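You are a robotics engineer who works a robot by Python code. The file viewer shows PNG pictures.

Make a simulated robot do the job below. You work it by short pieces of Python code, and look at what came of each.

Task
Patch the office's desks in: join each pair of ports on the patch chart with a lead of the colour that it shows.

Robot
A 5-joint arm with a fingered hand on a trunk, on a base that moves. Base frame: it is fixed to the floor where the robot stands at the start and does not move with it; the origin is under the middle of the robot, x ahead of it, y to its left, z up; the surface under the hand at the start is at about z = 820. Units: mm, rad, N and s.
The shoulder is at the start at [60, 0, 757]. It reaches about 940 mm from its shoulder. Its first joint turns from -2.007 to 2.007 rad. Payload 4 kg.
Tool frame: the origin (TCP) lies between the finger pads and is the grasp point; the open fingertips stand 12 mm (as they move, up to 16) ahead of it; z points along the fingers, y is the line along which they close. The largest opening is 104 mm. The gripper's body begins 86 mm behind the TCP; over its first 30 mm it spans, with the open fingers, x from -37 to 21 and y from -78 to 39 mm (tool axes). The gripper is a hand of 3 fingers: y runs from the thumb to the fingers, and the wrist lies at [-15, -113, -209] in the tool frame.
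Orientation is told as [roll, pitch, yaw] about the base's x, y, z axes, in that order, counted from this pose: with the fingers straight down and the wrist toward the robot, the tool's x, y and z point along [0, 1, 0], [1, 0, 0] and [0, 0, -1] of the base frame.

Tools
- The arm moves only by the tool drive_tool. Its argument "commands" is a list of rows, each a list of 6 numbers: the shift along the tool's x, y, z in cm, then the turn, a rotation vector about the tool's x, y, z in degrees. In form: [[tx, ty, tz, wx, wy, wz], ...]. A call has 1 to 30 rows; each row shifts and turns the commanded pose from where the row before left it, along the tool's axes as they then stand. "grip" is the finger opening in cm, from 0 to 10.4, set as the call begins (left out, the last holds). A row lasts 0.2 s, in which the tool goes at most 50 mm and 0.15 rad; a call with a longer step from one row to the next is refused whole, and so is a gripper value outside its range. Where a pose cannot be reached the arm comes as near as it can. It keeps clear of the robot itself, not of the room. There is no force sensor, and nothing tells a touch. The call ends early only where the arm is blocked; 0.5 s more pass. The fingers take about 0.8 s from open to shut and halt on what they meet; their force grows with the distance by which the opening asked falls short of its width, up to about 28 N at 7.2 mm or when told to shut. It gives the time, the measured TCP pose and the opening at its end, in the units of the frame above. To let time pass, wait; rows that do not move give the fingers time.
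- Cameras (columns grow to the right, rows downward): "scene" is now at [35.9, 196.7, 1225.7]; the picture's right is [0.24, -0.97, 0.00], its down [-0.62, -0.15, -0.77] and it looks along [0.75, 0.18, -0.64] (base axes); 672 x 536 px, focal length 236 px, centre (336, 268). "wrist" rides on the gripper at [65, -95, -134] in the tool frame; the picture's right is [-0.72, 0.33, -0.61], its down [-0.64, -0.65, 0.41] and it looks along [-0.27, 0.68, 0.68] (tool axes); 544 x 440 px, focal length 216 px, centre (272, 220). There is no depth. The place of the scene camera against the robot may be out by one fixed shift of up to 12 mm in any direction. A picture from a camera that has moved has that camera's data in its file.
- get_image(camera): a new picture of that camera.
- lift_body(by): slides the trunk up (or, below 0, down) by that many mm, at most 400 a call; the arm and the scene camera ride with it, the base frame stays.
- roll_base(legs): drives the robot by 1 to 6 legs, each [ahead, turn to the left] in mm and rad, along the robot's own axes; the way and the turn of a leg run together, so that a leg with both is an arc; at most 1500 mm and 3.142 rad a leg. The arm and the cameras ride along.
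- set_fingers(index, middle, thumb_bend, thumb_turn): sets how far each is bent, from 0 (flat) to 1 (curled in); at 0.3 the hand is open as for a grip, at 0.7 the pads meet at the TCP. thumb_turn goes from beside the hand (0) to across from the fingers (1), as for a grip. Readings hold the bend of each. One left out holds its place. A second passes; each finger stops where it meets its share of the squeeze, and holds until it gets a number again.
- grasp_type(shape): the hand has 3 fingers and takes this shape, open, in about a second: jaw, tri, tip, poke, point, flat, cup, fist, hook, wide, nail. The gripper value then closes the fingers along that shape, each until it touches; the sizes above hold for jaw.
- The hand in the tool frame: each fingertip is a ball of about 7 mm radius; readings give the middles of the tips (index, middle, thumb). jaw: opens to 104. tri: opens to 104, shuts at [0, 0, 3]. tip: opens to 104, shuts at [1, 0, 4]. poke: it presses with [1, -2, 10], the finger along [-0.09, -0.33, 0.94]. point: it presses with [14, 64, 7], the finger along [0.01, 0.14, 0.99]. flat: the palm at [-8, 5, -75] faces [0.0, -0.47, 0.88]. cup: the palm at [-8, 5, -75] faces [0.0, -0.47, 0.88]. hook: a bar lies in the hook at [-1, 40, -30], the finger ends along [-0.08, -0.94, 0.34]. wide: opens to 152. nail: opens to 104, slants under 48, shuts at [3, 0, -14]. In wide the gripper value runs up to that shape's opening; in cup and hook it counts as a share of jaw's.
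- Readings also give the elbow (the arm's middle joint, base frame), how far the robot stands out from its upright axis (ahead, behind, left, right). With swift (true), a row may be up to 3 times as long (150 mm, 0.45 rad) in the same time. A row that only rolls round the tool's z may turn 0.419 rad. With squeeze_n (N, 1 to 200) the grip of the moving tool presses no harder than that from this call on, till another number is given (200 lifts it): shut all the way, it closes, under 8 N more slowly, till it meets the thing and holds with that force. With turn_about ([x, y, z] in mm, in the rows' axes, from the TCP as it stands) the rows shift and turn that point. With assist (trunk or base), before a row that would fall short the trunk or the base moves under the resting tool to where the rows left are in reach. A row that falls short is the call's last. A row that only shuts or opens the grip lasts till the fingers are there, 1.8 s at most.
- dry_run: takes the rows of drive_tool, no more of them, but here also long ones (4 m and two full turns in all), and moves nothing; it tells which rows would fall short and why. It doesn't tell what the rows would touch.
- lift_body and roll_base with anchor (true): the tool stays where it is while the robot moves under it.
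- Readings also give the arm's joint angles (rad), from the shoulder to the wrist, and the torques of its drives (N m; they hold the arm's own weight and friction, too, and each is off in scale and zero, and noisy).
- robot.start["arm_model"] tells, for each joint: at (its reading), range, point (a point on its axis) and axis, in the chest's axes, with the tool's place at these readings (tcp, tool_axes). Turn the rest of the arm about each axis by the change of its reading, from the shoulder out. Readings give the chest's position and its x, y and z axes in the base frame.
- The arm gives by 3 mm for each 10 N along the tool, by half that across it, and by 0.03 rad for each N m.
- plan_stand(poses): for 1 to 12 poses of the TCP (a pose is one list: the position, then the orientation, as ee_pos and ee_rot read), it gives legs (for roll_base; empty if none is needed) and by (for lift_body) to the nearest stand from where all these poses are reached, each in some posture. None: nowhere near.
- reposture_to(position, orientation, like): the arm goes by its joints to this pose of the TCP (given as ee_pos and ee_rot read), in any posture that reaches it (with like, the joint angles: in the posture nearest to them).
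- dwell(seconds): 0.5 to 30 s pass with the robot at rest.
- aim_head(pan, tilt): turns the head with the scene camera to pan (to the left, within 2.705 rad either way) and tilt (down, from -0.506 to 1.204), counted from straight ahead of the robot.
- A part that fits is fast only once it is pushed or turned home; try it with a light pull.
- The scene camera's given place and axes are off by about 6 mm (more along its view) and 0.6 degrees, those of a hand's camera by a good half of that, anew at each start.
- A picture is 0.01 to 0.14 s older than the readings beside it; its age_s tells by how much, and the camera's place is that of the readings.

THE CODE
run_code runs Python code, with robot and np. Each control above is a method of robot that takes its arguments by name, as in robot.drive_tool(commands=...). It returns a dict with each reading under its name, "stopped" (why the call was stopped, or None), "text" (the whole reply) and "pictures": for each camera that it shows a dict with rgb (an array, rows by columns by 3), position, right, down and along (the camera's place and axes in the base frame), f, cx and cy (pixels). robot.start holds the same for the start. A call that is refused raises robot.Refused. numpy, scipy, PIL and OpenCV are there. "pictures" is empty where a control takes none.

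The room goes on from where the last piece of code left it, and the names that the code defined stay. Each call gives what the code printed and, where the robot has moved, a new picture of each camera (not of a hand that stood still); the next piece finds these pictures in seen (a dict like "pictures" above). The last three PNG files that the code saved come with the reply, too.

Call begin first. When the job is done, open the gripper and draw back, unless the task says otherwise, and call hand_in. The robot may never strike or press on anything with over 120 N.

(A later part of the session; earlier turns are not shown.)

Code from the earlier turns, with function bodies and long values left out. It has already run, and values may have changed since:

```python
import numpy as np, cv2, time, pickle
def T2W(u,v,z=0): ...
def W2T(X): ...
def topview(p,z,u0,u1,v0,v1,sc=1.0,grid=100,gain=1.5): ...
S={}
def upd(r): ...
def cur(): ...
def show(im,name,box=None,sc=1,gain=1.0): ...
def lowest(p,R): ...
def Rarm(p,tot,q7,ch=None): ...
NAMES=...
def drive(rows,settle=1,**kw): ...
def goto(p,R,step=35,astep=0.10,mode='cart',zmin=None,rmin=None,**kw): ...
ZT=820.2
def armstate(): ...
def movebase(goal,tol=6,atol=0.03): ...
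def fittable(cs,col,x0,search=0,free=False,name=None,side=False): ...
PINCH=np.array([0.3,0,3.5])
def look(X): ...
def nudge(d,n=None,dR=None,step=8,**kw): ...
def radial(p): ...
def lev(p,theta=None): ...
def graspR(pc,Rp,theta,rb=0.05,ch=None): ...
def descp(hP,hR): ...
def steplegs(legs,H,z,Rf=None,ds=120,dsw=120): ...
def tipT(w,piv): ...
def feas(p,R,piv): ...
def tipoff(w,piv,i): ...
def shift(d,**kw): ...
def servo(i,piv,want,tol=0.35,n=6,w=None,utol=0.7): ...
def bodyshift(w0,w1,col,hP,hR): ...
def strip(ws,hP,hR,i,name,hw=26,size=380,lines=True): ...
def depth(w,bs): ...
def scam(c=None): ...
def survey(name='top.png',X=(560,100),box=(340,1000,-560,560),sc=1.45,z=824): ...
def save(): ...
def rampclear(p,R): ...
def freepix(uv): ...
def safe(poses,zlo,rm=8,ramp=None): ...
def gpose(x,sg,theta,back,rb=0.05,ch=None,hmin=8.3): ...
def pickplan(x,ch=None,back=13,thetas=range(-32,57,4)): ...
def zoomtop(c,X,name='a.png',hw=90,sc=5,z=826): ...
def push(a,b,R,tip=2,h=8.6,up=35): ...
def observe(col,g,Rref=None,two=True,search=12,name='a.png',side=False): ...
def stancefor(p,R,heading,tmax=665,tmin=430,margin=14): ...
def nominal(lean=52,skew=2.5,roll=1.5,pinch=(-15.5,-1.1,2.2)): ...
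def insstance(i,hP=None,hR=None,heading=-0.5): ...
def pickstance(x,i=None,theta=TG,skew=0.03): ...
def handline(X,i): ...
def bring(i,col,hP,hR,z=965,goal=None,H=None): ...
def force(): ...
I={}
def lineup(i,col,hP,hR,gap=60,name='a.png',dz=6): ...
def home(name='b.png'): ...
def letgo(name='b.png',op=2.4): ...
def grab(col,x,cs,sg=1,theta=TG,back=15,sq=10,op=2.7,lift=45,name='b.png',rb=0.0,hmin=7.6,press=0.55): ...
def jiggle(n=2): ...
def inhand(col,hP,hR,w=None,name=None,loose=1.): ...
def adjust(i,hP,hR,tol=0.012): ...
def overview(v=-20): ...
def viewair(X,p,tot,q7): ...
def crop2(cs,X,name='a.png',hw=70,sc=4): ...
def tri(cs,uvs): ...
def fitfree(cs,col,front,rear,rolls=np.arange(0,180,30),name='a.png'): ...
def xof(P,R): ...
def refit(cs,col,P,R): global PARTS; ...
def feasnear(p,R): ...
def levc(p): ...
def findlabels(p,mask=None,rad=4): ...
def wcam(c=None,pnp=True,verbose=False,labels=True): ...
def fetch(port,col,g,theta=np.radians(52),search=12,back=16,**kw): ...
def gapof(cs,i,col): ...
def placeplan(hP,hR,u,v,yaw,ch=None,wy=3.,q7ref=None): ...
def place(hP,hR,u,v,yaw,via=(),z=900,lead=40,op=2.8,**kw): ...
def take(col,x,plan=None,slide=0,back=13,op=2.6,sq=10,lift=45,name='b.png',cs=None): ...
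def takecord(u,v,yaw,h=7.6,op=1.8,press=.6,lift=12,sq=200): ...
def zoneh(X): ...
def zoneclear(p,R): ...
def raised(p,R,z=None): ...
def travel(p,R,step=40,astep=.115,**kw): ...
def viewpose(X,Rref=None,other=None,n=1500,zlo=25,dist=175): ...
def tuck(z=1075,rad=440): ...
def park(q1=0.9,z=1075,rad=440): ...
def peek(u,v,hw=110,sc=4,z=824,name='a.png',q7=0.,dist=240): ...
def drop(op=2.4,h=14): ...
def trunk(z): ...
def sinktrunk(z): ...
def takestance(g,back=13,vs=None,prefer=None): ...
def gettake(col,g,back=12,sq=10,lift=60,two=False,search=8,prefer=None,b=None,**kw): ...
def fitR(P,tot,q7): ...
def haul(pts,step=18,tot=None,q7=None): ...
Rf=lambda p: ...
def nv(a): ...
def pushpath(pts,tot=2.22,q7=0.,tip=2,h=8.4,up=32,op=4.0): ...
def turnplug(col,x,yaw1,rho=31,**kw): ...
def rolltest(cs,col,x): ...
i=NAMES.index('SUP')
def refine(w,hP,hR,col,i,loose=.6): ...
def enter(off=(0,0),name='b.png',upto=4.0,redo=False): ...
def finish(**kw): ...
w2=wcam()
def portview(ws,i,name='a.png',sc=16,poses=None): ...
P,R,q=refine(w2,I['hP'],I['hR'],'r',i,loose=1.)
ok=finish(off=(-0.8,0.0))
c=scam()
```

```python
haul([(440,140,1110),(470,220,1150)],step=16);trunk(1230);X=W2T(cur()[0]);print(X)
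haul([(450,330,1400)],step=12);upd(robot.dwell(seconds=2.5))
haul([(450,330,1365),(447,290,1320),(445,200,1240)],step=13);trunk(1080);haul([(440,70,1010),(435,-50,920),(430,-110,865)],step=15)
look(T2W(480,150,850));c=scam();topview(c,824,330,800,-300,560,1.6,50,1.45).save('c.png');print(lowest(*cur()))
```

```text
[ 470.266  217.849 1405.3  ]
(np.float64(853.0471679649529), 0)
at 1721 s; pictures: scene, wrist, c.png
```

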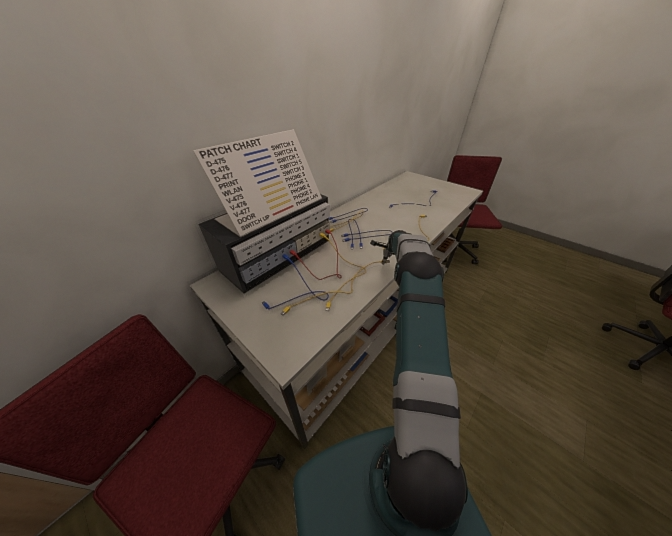

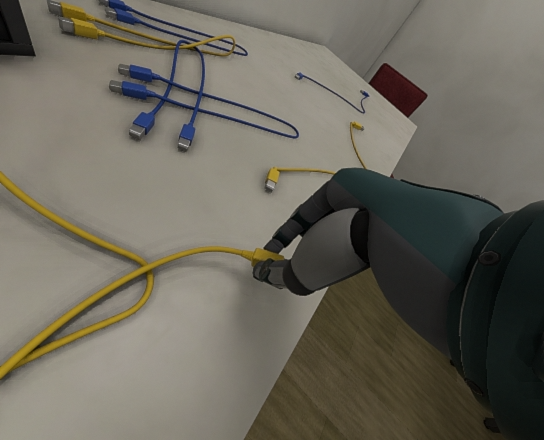

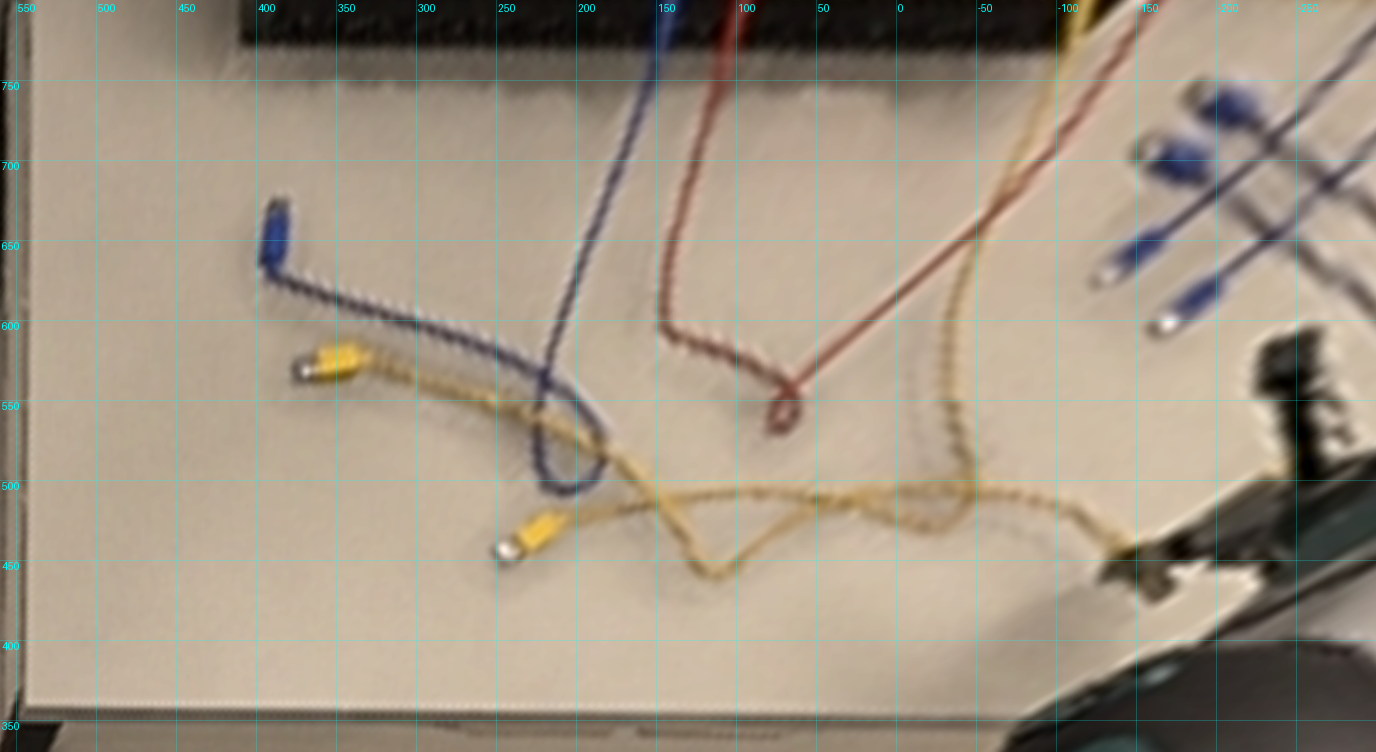

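```python
haul([(412,-165,865)],step=10);drop(h=13);tuck();trunk(975);movebase(np.array([20,0,0.3]));w=peek(550,290,hw=130,sc=3.5)
```

```text
at 1751 s; pictures: scene, wrist, a.png
```

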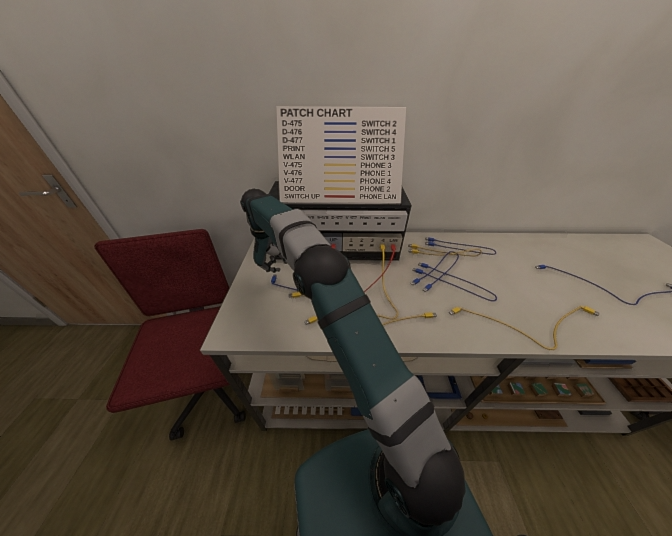

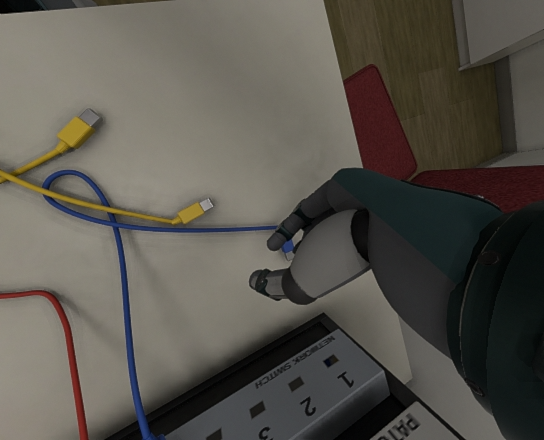

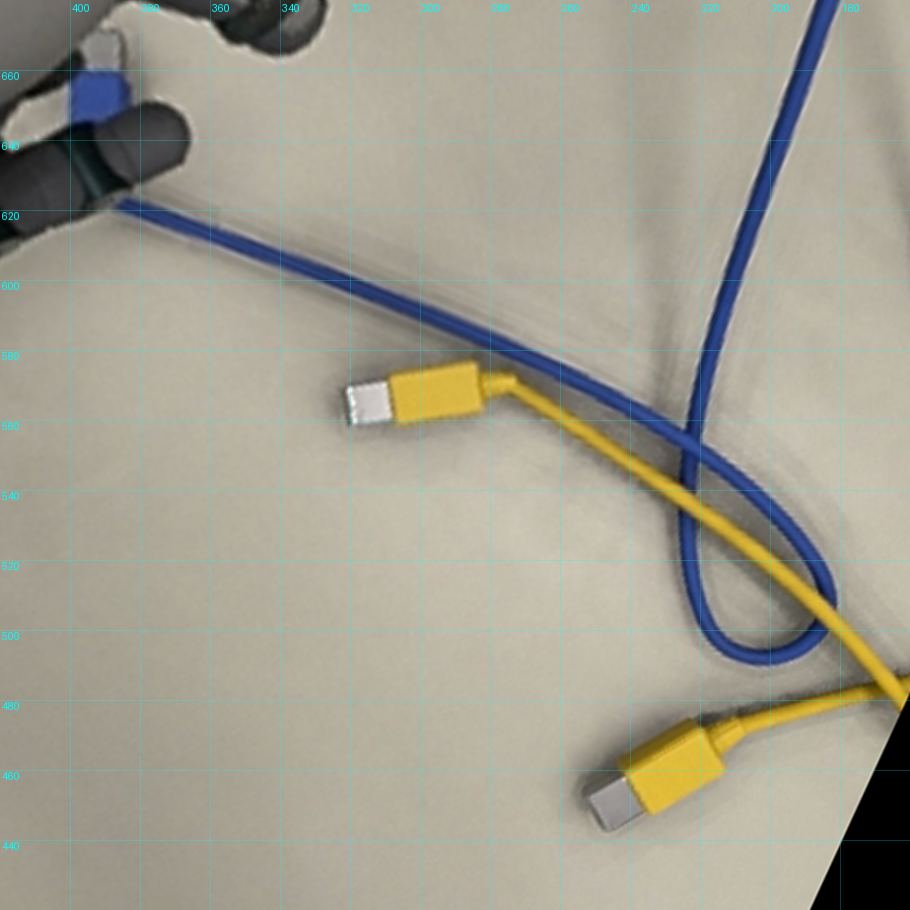

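```python
w,w2=pushpath([(584,332),(612,312)],h=8.0);w3=wcam()
show(np.hstack([np.array(topview(c,824,500,660,230,390,3,20,1.5)) for c in(w,w2,w3)]),'b.png')
x,cs=fetch('P3','y',[566,309,np.radians(98)],search=5)
```

```text
tip at [583.667 332.039 830.072] wrist 0.41
stand [  60.    -421.545   -0.229]
plug [567.  307.9] yaw 98.4 lift -0.4 pitch 0.5 roll 2.5 rms 0.11
at 1786 s; pictures: scene, wrist, b.png, a.png
```

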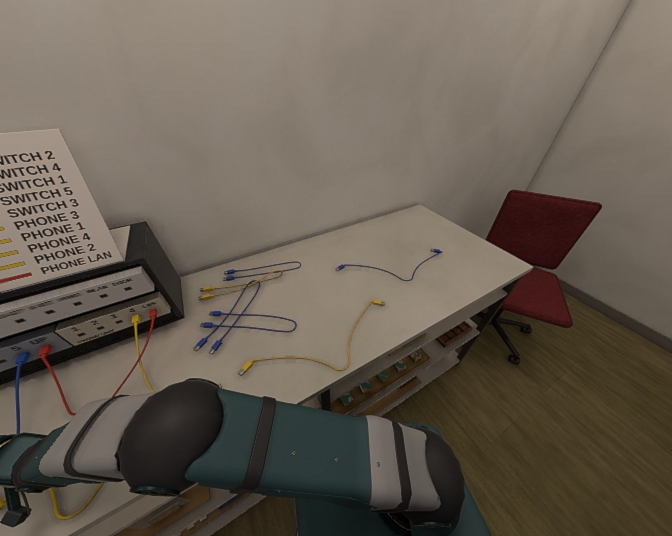

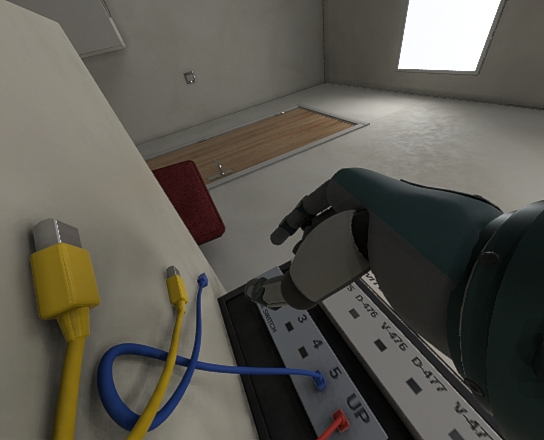

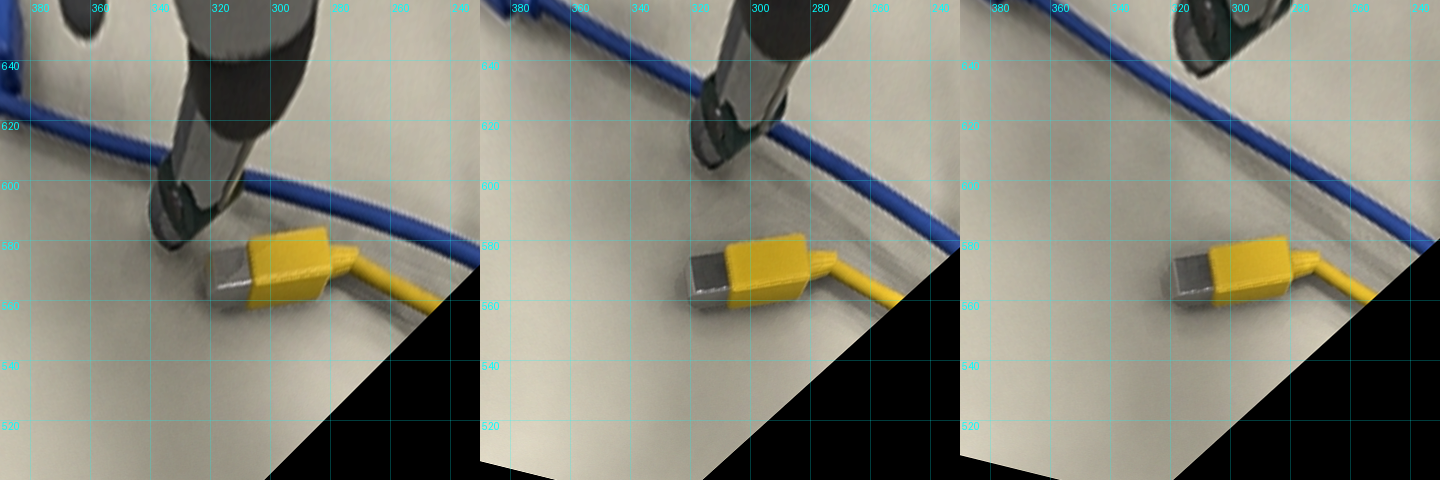

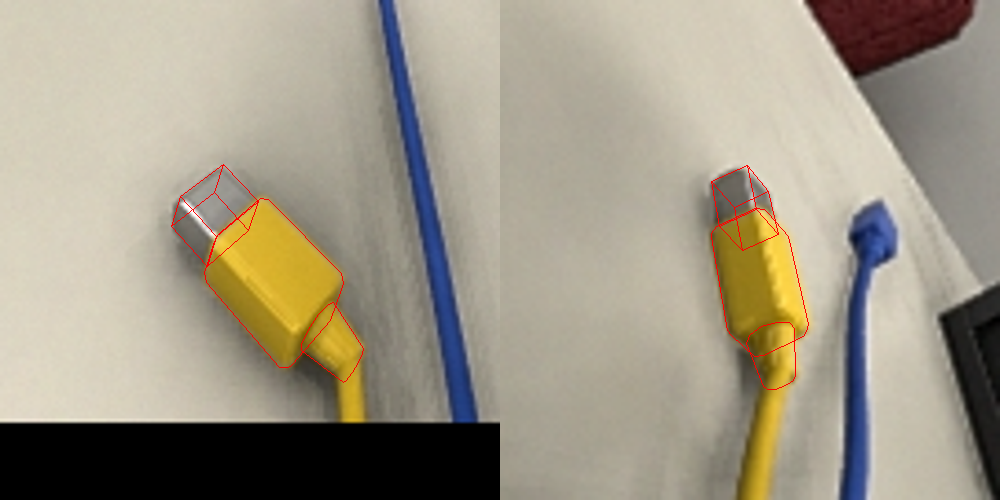

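```python
viewpose.__defaults__=(None,None,1500,40,175)
hP,hR=grab('y',x,cs,theta=np.radians(53),back=15,sq=9,name='c.png')
hP,hR,w=inhand('y',hP,hR,name='b.png')
assert S['opening']>10
i=NAMES.index('P3');hP,hR,wh=bring(i,'y',hP,hR,goal=insstance(i,*nominal(50,0)),H=((540,250),(560,40)))
hP,hR=lineup(i,'y',hP,hR)
```

```text
skew -0.5 q [-1.235  1.178  0.859  0.058  1.188]
before closing: pinch [-14.53  -0.75   4.06] skew -0.7 roll 0.2 lean 53.3 wrist 0.49
opening 13.5 [[1.6, 12.8, 3.3], [-0.1, -13.2, 3.4]]
in hand: pinch [-14.21   0.13   4.4 ] skew 0.2 roll 0.2 lean 53.0 rms 16 | prior pinch [-14.53   0.36   4.06] skew 0.4 roll 0.2 lean 53.3
legs [[-110.0, 0.0], [0.0, 1.74], [532.23, 0.0], [0.0, -2.97], [-531.57, 0.0], [0.0, 0.99], [110.0, 0.0]]
base [ 56.208 607.394  -0.491] goal [ 55.    604.241  -0.5  ] wall 136 sim 94
in hand: pinch [-16.34  -0.55   4.09] skew 1.2 roll -0.7 lean 29.3 rms 28 | prior pinch [-14.51  -0.94   4.06] skew 0.4 roll 0.2 lean 53.3
stand: (array([0.296, 1.072, 0.638, 0.649, 0.887]), np.float64(-0.12774303116484584)) True
in hand: pinch [-16.1   -0.21   3.79] skew 0.7 roll -2.8 lean 26.0 rms 24 | prior pinch [-14.51  -0.94   4.06] skew 0.4 roll 0.2 lean 53.3
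in hand: pinch [-16.1   -0.19   4.12] skew 1.4 roll -1.8 lean 25.6 rms 23 | prior pinch [-14.51  -0.94   4.06] skew 0.4 roll 0.2 lean 53.3
stand err -0.150 [0.295 1.161 0.444 0.81  0.861] False
at 1894 s; pictures: scene, wrist, c.png, b.png, a.png
```

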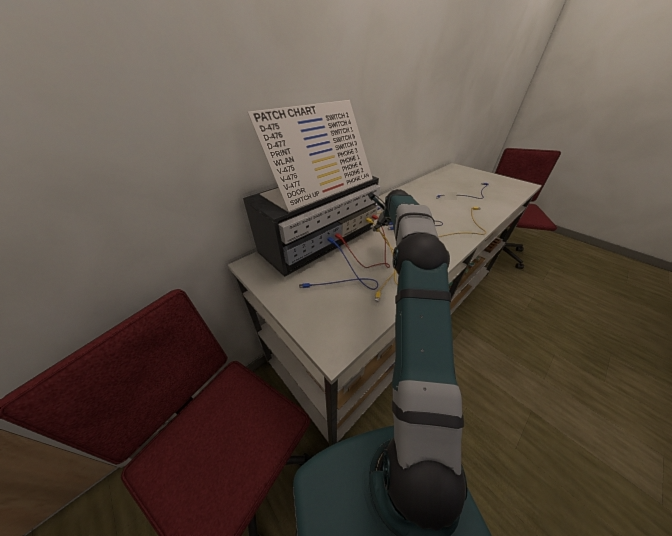

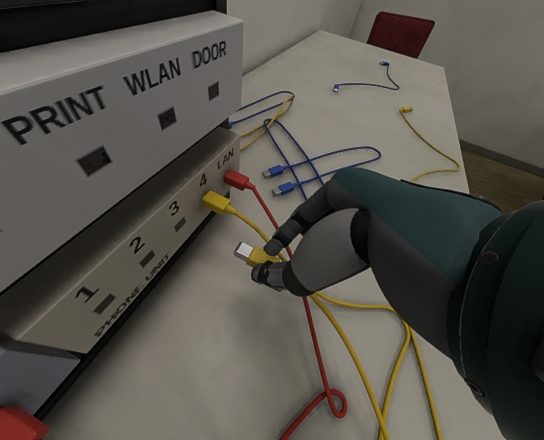

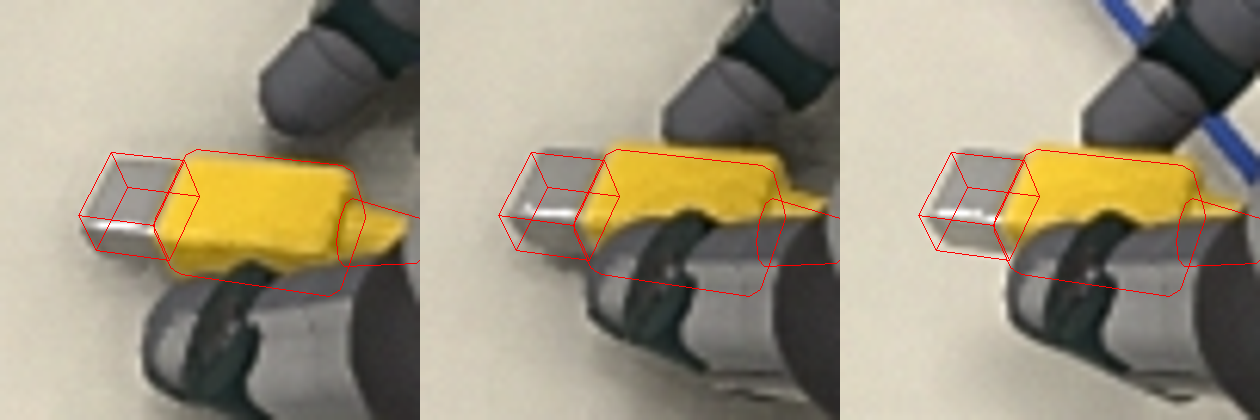

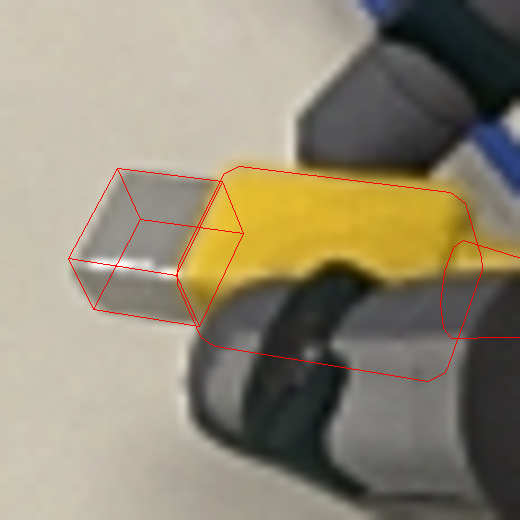

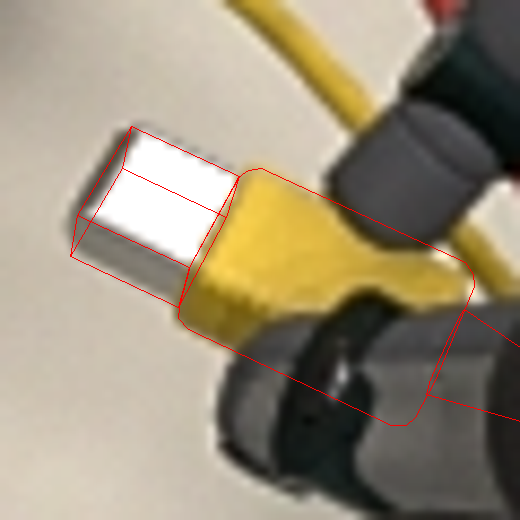

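```python
def setdown(u,v,theta=np.radians(53),h=9.0,op=2.7,z0=None):
    pc=T2W(u,v,ZT+h);R=lev(pc,theta);p=pc-R@PINCH;R=lev(p,theta);p=pc-R@PINCH
    X=W2T(cur()[0]);a=p.copy();a[2]=max(X[2],ZT+60) if z0 is None else z0;goto(a,lev(a,theta),step=20,rmin=8)
    goto(p+[0,0,22],R,step=15);w=wcam();nudge(p+[0,0,5]-w['tp'],step=5);w=wcam();nudge(p-w['tp'],step=3);w=wcam()
    drive([[0]*6]*2,grip=op,squeeze_n=200);w=wcam();nudge([0,0,40],step=10);n=W2T(-R[:,1]);yaw=np.arctan2(n[1],n[0])-np.pi/2
    return np.r_[np.array([u,v])+15*nv(yaw),yaw]
g=setdown(640,70);print(g)
x,cs=observe('y',g,Rref=gpose(g,1,np.radians(53),15)[1],search=8);print(np.degrees(gpose(x,1,np.radians(53),15,0.)[2]))
```

```text
[654.971  69.069  -0.062]
plug [656.9  67.7] yaw -6.9 lift -0.2 pitch -4.2 roll -0.6 rms 0.10
5.272341636974416
at 1908 s; pictures: scene, wrist, a.png
```

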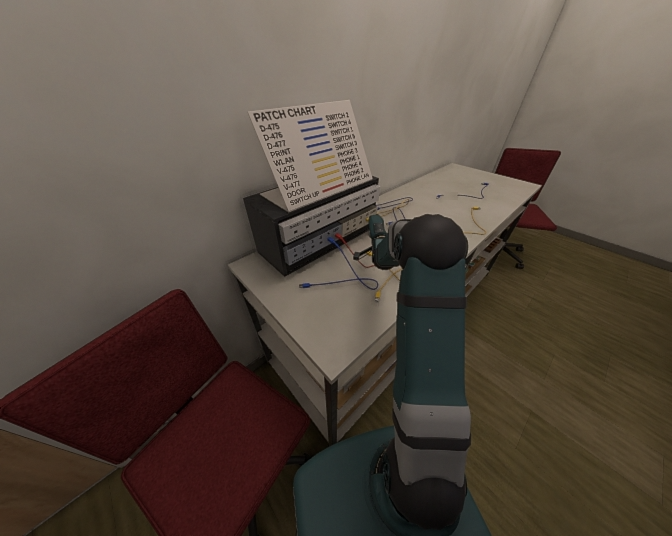

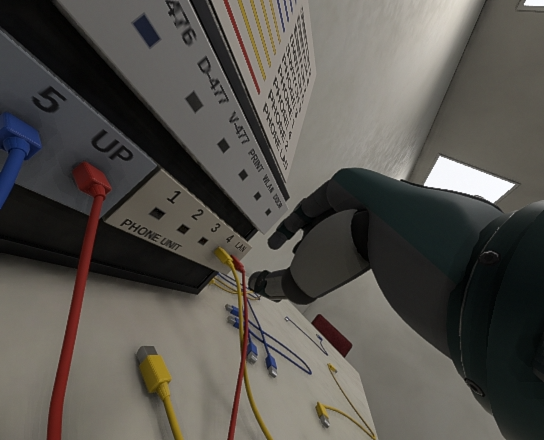

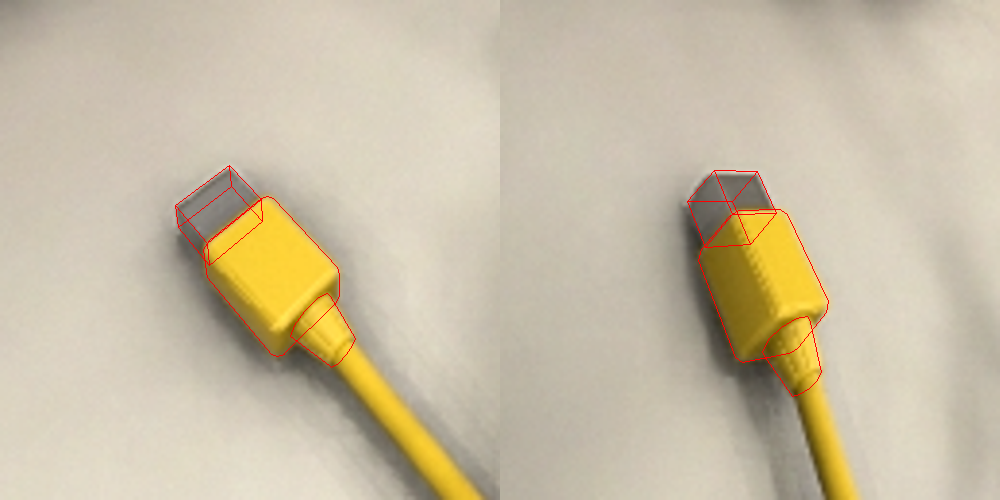

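```python
hP,hR=grab('y',x,cs,theta=np.radians(52),back=15,sq=10,name='c.png',press=.9,hmin=7.4)
hP,hR,w=inhand('y',hP,hR,name='b.png')
p=T2W(660,50,925);goto(p,lev(p,np.radians(52)),step=20,rmin=15)
hP,hR=lineup(i,'y',hP,hR)
```

```text
skew 5.7 q [ 0.325  0.783  1.604 -0.253  1.068]
before closing: pinch [-14.7    0.27   1.6 ] skew 5.7 roll -0.2 lean 52.0 wrist 0.95
opening 14.8 [[0.8, 13.2, 3.7], [0.4, -12.4, 2.2]]
in hand: pinch [-14.61   0.11   2.16] skew -0.2 roll -0.5 lean 48.9 rms 11 | prior pinch [-14.66   0.93   1.6 ] skew 3.0 roll -0.2 lean 52.0
in hand: pinch [-14.49   0.24   2.01] skew 0.8 roll -0.3 lean 48.6 rms 20 | prior pinch [-14.66   0.93   1.6 ] skew 3.0 roll -0.2 lean 52.0
in hand: pinch [-14.5    0.23   1.98] skew 0.6 roll -0.3 lean 48.6 rms 20 | prior pinch [-14.66   0.93   1.6 ] skew 3.0 roll -0.2 lean 52.0
stand err 0.008 [0.292 0.908 1.081 0.142 1.082] True
at 1922 s; pictures: scene, wrist, c.png, b.png, a.png
```

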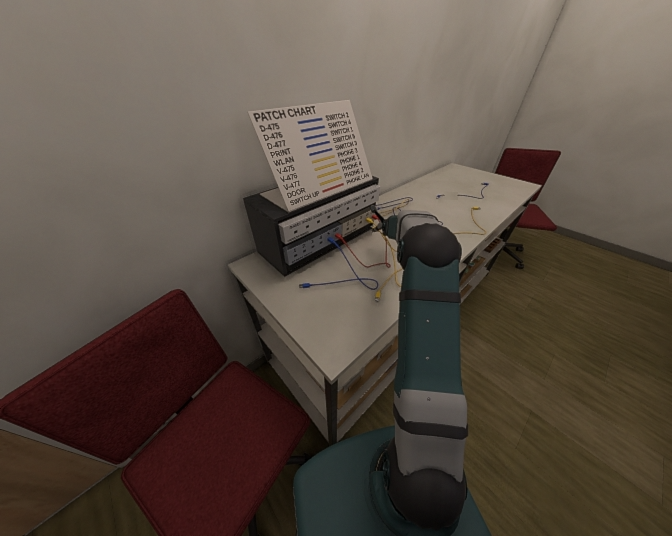

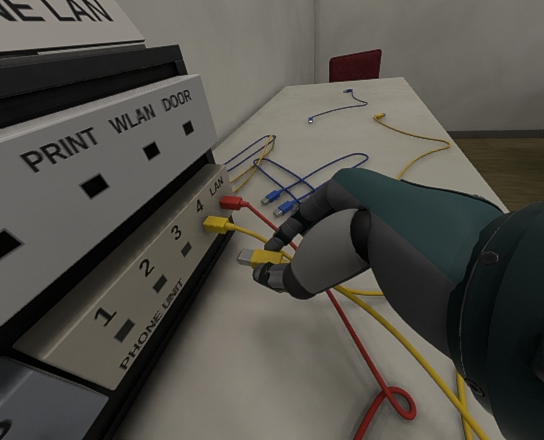

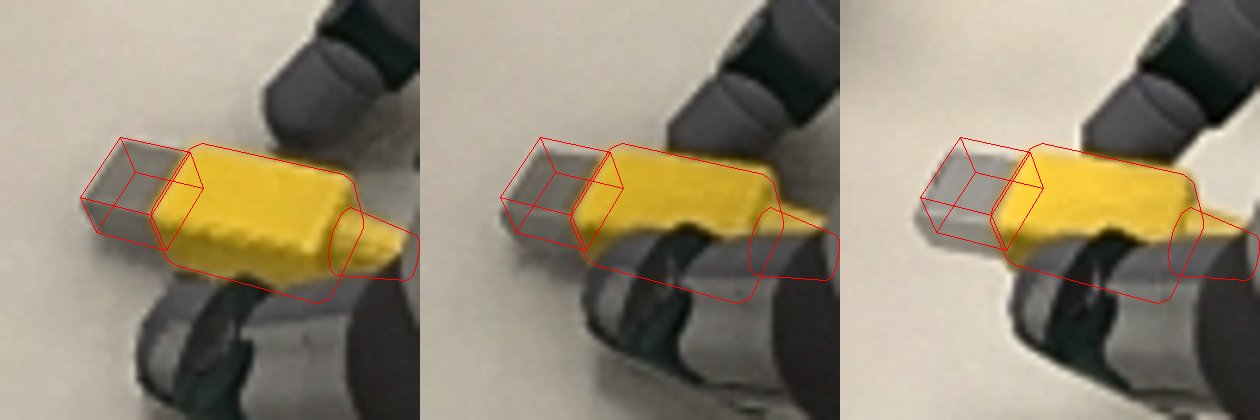

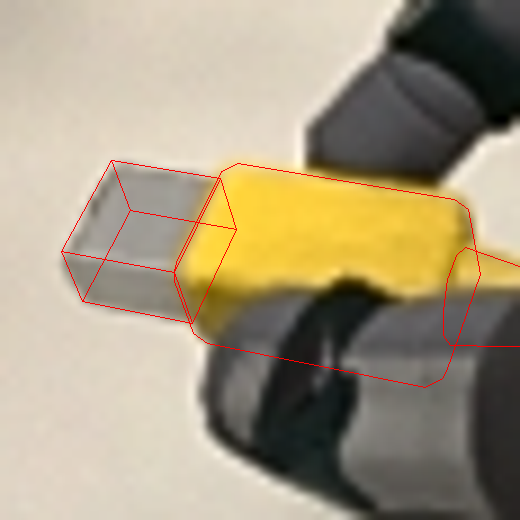

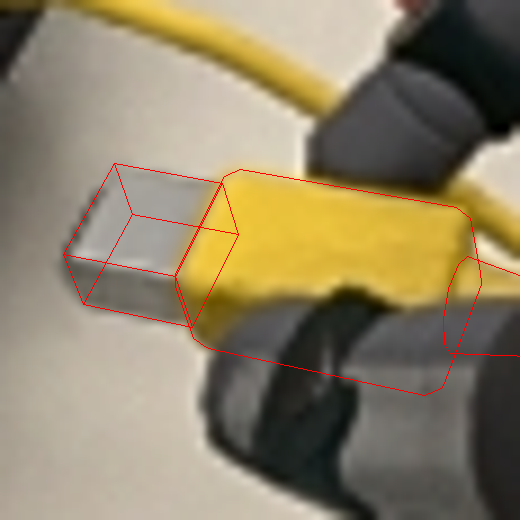

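```python
ok=finish(off=(-0.3,0.0))
if not ok: portview([I['w0'],I['w']],i,'b.png')
```

```text
near fit: pinch [-14.66   0.12   2.18] skew 0.8 roll -0.3 lean 47.1 rms 17 tip moved [0.21 0.05 0.46]
start [-2.915 -0.414 -0.255] F -0.1 ports 16 opening 14.8
  [-1.428 -0.539 -0.353] [-0.026  0.154 -0.285] depth -1.4 F -0.5
  [ 0.045 -0.252  0.443] [ 0.073  0.05  -0.028] depth -0.0 F 0.0
  [ 1.513 -0.293 -1.042] [ 0.208  0.244 -0.397] depth 1.3 F -0.6
  [ 1.93  -0.495 -0.024] [ 0.425  0.571 -1.268] depth 1.5 F 2.1
  [ 4.42  -0.017  0.401] [ 1.224  1.178 -2.261] depth 3.3 F 4.2
  [ 6.122 -0.612  0.767] [ 1.527  1.421 -3.491] depth 4.7 F 4.5
  [ 7.857 -0.576  0.757] [ 2.001  1.241 -3.47 ] depth 6.0 F 6.5
  [ 9.196 -1.022  0.903] [ 2.767  1.461 -5.032] depth 6.6 F 9.2
  [ 9.701 -0.903  0.987] [ 3.047  1.435 -5.666] depth 6.8 F 15.2
  [11.152 -0.686  0.768] [ 3.313  1.405 -5.69 ] depth 8.0 F 16.9
  [15.116 -0.241  0.307] [ 2.289  1.025 -6.169] depth 12.9 F 15.0
  [15.572 -0.484  0.717] [ 2.818  1.492 -6.399] depth 12.9 F 17.2
pulled with 4.7 N [12.808  0.041 -0.59 ]
gap to the panel -0.7 0.0
done
at 1942 s; pictures: scene, wrist, a.png, b.png
```

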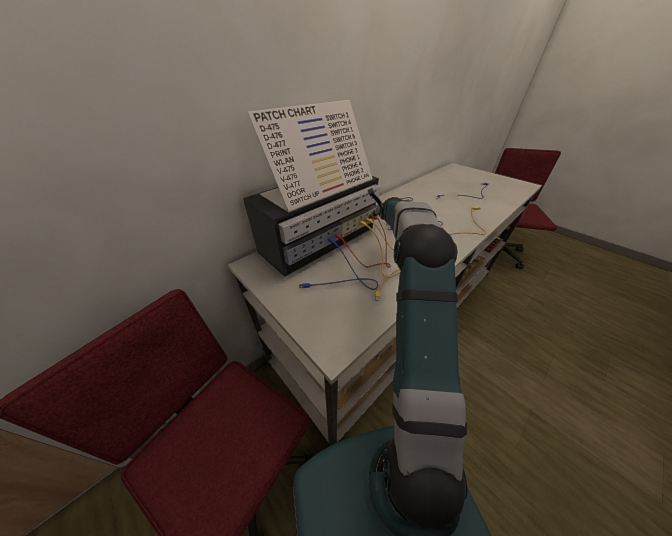

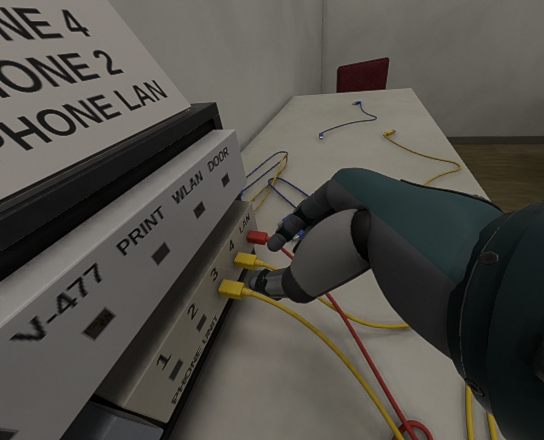

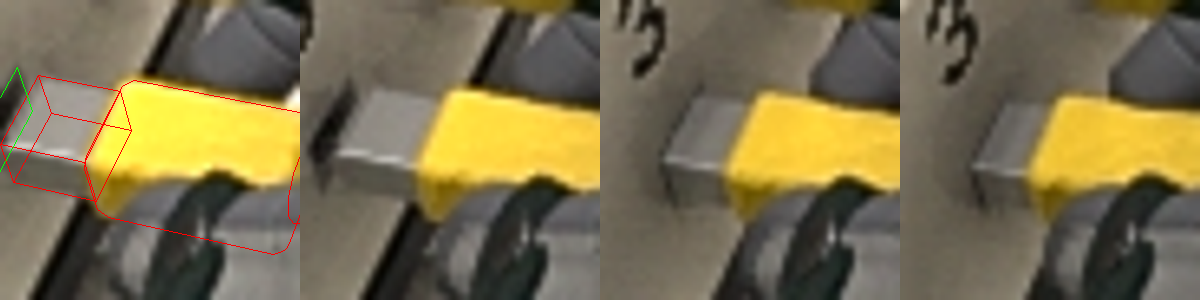

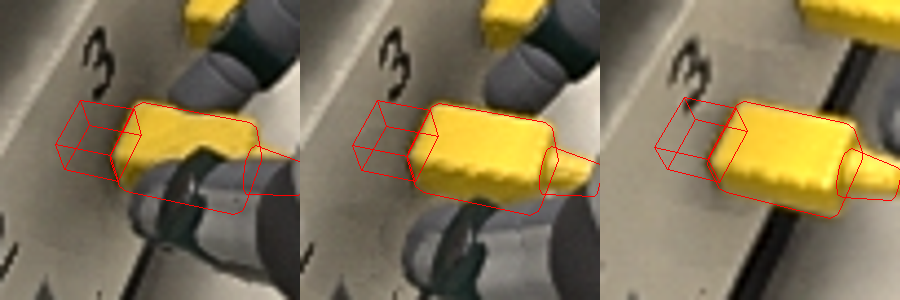

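```python
def survey(name='top.png',X=(560,60),box=(340,960,-560,560),sc=1.15,z=824):
    look(T2W(X[0],X[1],820));c=scam();topview(c,z,*box,sc,50,1.45).save(name);return c
c=overview(-60)
```

```text
goto off by [-0.651 -9.024  2.2  ] 0.015
at 1960 s; pictures: scene, wrist, top.png
```

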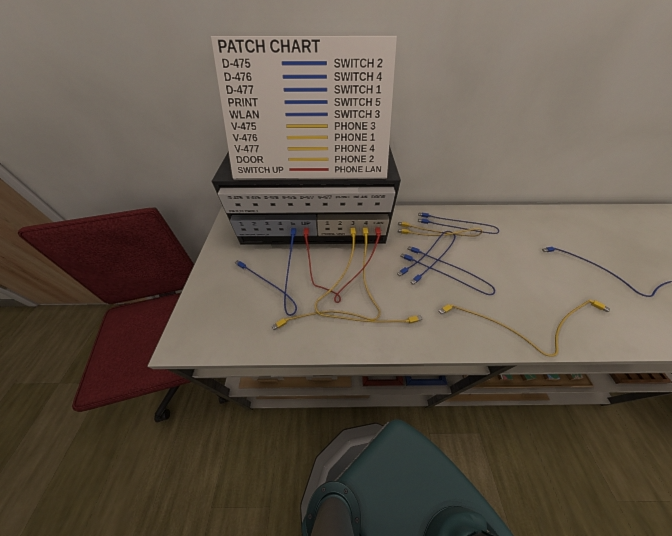

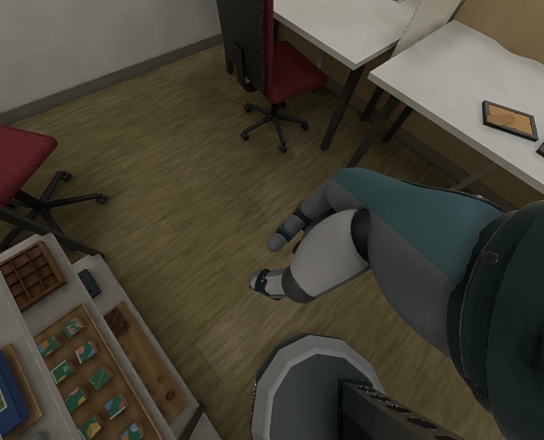

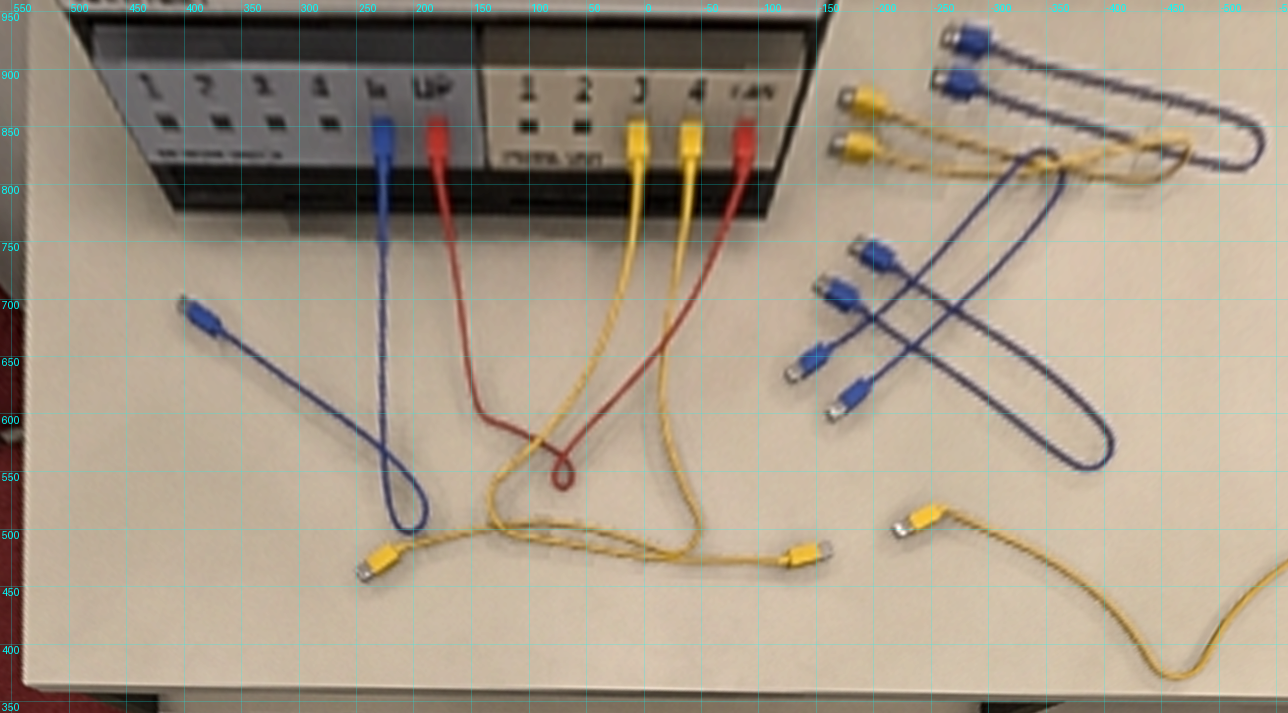

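```python
tuck();movebase(np.array([-30,-330,0.]))
g=np.array([500,-228,np.radians(117),0,0,0]);x,cs=observe('y',g,Rref=Rarm(T2W(500,-228,860),2.3,0),two=False,name=None)
g=turnplug('y',x,np.radians(50));print(g)
w=wcam();x,q=fittable(w,'y',g+[0,0,.2],search=15);print(x,q)
x,cs=fetch('P2','y',x[:3],search=6)
```

```text
plug [ 499.1 -229.8] yaw 116.5 lift 0.0 pitch 0.0 roll 0.0 rms 0.12
tip at [ 482.694 -244.054  829.073] wrist 0.97
[ 538.292 -234.407    0.873]
[ 537.389 -233.594    1.068    0.       0.       0.   ] 0.10666270805938027
stand [ -80.    -434.279   -1.271]
plug [ 537.9 -233.7] yaw 61.9 lift -0.3 pitch 0.3 roll -1.0 rms 0.08
at 2004 s; pictures: scene, wrist, b.png, a.png
```

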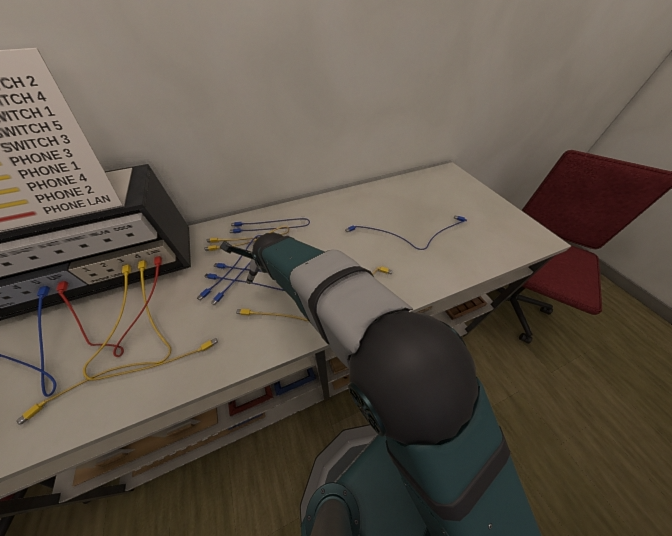

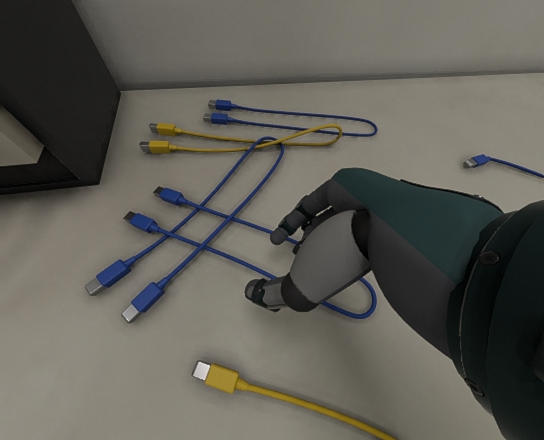

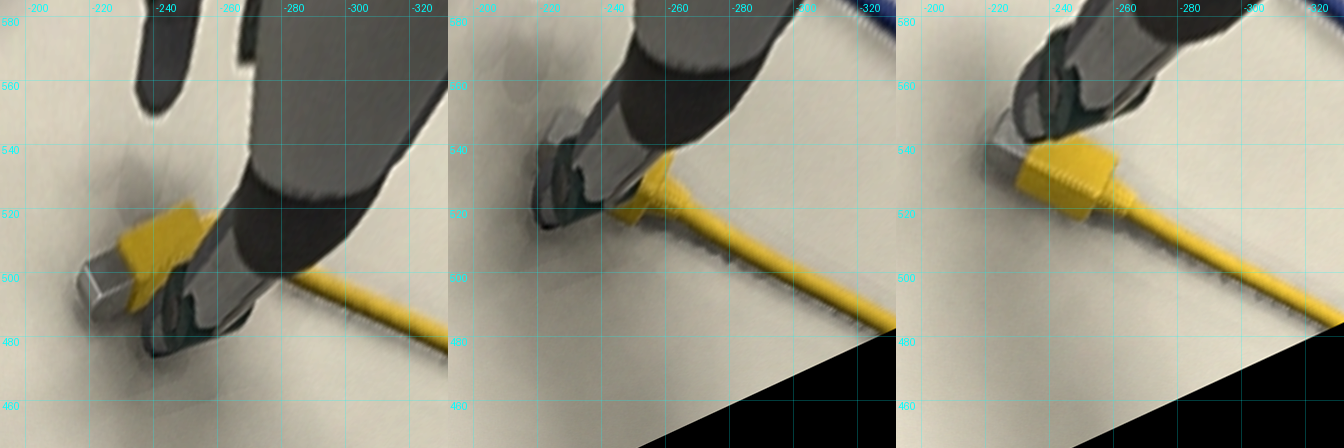

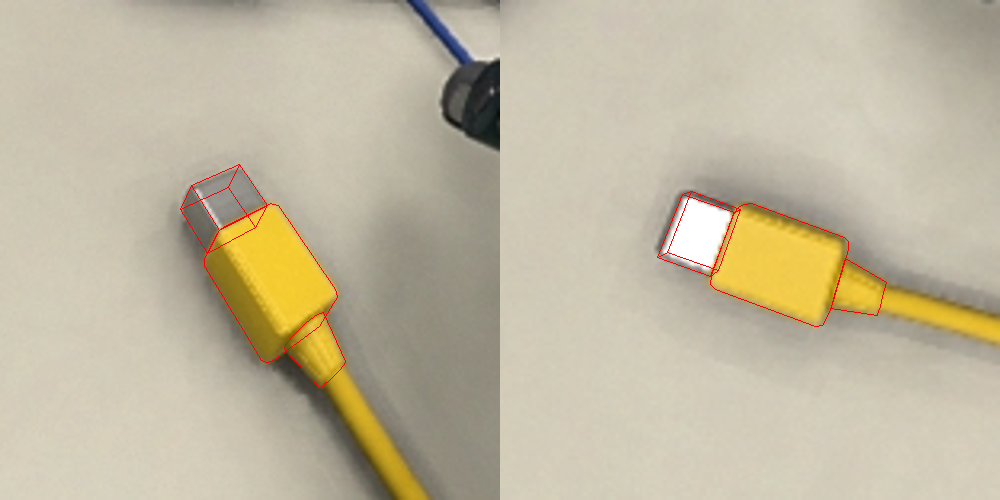

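```python
pushpath.__defaults__=(2.22,0.,2,9.6,32,4.0)
def grip(col,x,cs,name=None):
    hP,hR=grab(col,x,cs,theta=np.radians(53),back=15,sq=10,name=name,press=.9,hmin=7.4);hP,hR,w=inhand(col,hP,hR,name='b.png')
    assert S['opening']>11;return hP,hR
hP,hR=grip('y',x,cs)
i=NAMES.index('P2');hP,hR,wh=bring(i,'y',hP,hR,goal=insstance(i,*nominal(49,0)),H=((540,-200),(560,70)))
hP,hR=lineup(i,'y',hP,hR)
```

```text
skew 0.4 q [-1.599  0.616  2.02  -0.58   1.135]
before closing: pinch [-15.25   0.35   2.81] skew 0.3 roll -0.4 lean 53.0 wrist 0.65
opening 10.5 [[1.3, 10.4, 3.6], [1.2, -15.2, 2.6]]
in hand: pinch [-14.92  -1.73   2.79] skew 0.9 roll 1.3 lean 54.5 rms 18 | prior pinch [-15.24  -1.85   2.81] skew 0.8 roll -0.4 lean 53.0
Traceback (most recent call last):
  File "code138", line 5, in <module>
    hP,hR=grip('y',x,cs)
          ~~~~^^^^^^^^^^
  File "code138", line 4, in grip
    assert S['opening']>11;return hP,hR
           ^^^^^^^^^^^^^^^
AssertionError
at 2015 s; pictures: scene, wrist, b.png
```

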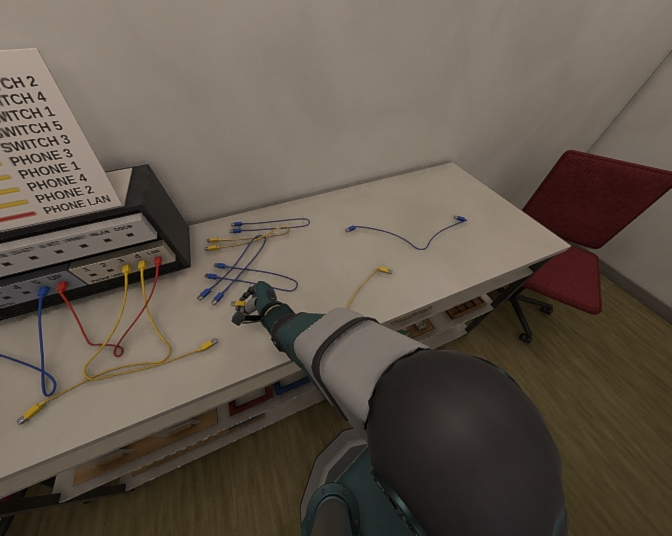

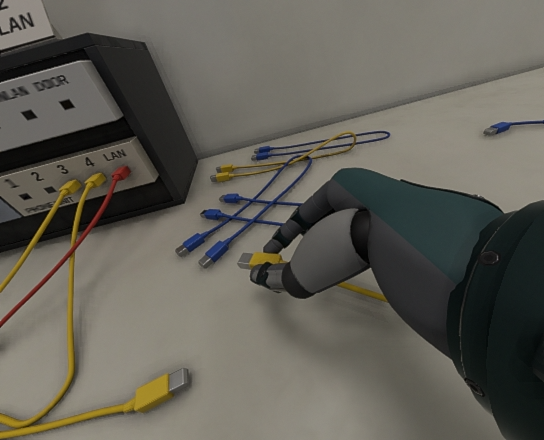

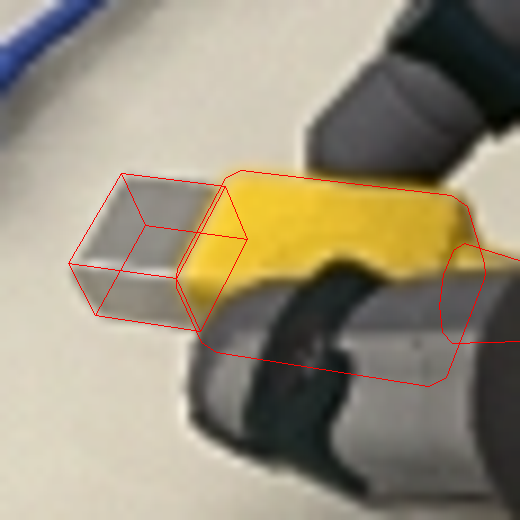

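```python
def tipgap(): t=S['fingertips'];return t[0][1]-t[2][1]
def grip(col,x,cs,name=None):
    hP,hR=grab(col,x,cs,theta=np.radians(53),back=15,sq=10,name=name,press=.95,hmin=7.4);hP,hR,w=inhand(col,hP,hR,name='b.png')
    assert tipgap()>24;return hP,hR
i=NAMES.index('P2');hP,hR,wh=bring(i,'y',hP,hR,goal=insstance(i,*nominal(49,0)),H=((540,-200),(560,70)))
hP,hR=lineup(i,'y',hP,hR)
```

```text
Traceback (most recent call last):
  File "code139", line 5, in <module>
    i=NAMES.index('P2');hP,hR,wh=bring(i,'y',hP,hR,goal=insstance(i,*nominal(49,0)),H=((540,-200),(560,70)))
                                 ~~~~~^^^^^^^^^^^^^^^^^^^^^^^^^^^^^^^^^^^^^^^^^^^^^^^^^^^^^^^^^^^^^^^^^^^^^^
ValueError: no base plan
at 2017 s; pictures: scene, wrist
```

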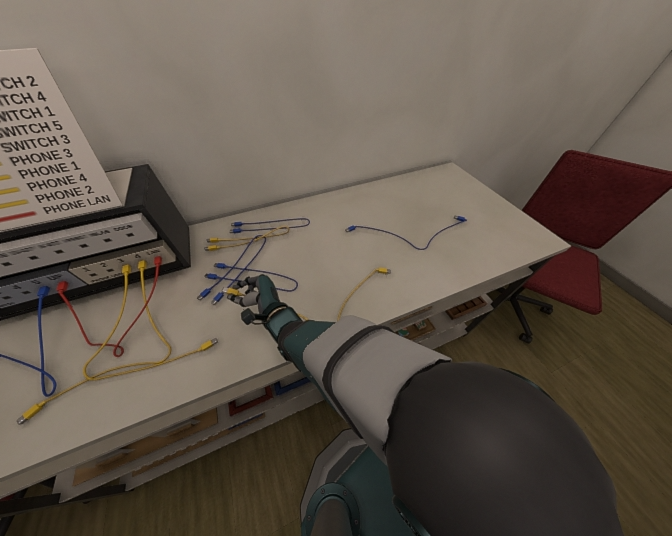

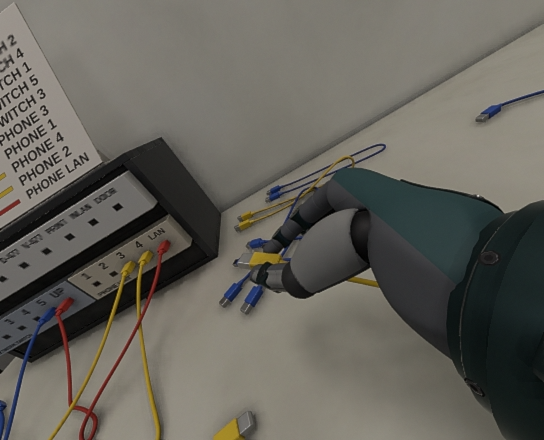

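```python
def handat(b,b0,b1,H0,H1):
    H0=np.array(H0[:2],float);H1=np.array(H1[:2],float)
    if H1[1]>H0[1]+20 and b1[1]>b0[1] and b1[1]>H1[1]+60: t=np.clip((b[1]-40-H0[1])/(H1[1]-H0[1]),0,1)
    else: e=b1[:2]-b0[:2];t=np.clip((b[:2]-b0[:2])@e/max(e@e,1),0,1)
    return H0*(1-t)+H1*t
hP,hR,wh=bring(i,'y',hP,hR,goal=insstance(i,*nominal(49,0)),H=((530,-240),(560,70)))
hP,hR=lineup(i,'y',hP,hR)
```

```text
legs [[-110.0, 0.0], [0.0, -0.22], [-206.31, 0.0], [0.0, -0.19], [-827.8, 0.0], [0.0, 1.18], [110.0, 0.0]]
base [ 63.175 652.308  -0.494] goal [ 60.    648.093  -0.5  ] wall 74 sim 49
in hand: pinch [-15.69  -1.03   3.1 ] skew 1.3 roll 0.8 lean 52.1 rms 20 | prior pinch [-15.25  -0.95   2.81] skew 0.8 roll -0.4 lean 53.0
stand: (array([0.302, 0.891, 1.143, 0.042, 1.097]), np.float64(0.043860297165580146)) True
in hand: pinch [-15.48  -1.18   3.05] skew 0.5 roll 0.9 lean 51.4 rms 15 | prior pinch [-15.25  -0.95   2.81] skew 0.8 roll -0.4 lean 53.0
in hand: pinch [-15.45  -1.23   3.06] skew 0.4 roll 0.8 lean 51.4 rms 15 | prior pinch [-15.25  -0.95   2.81] skew 0.8 roll -0.4 lean 53.0
stand err 0.029 [0.305 0.896 1.131 0.054 1.095] True
at 2067 s; pictures: scene, wrist, a.png
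```

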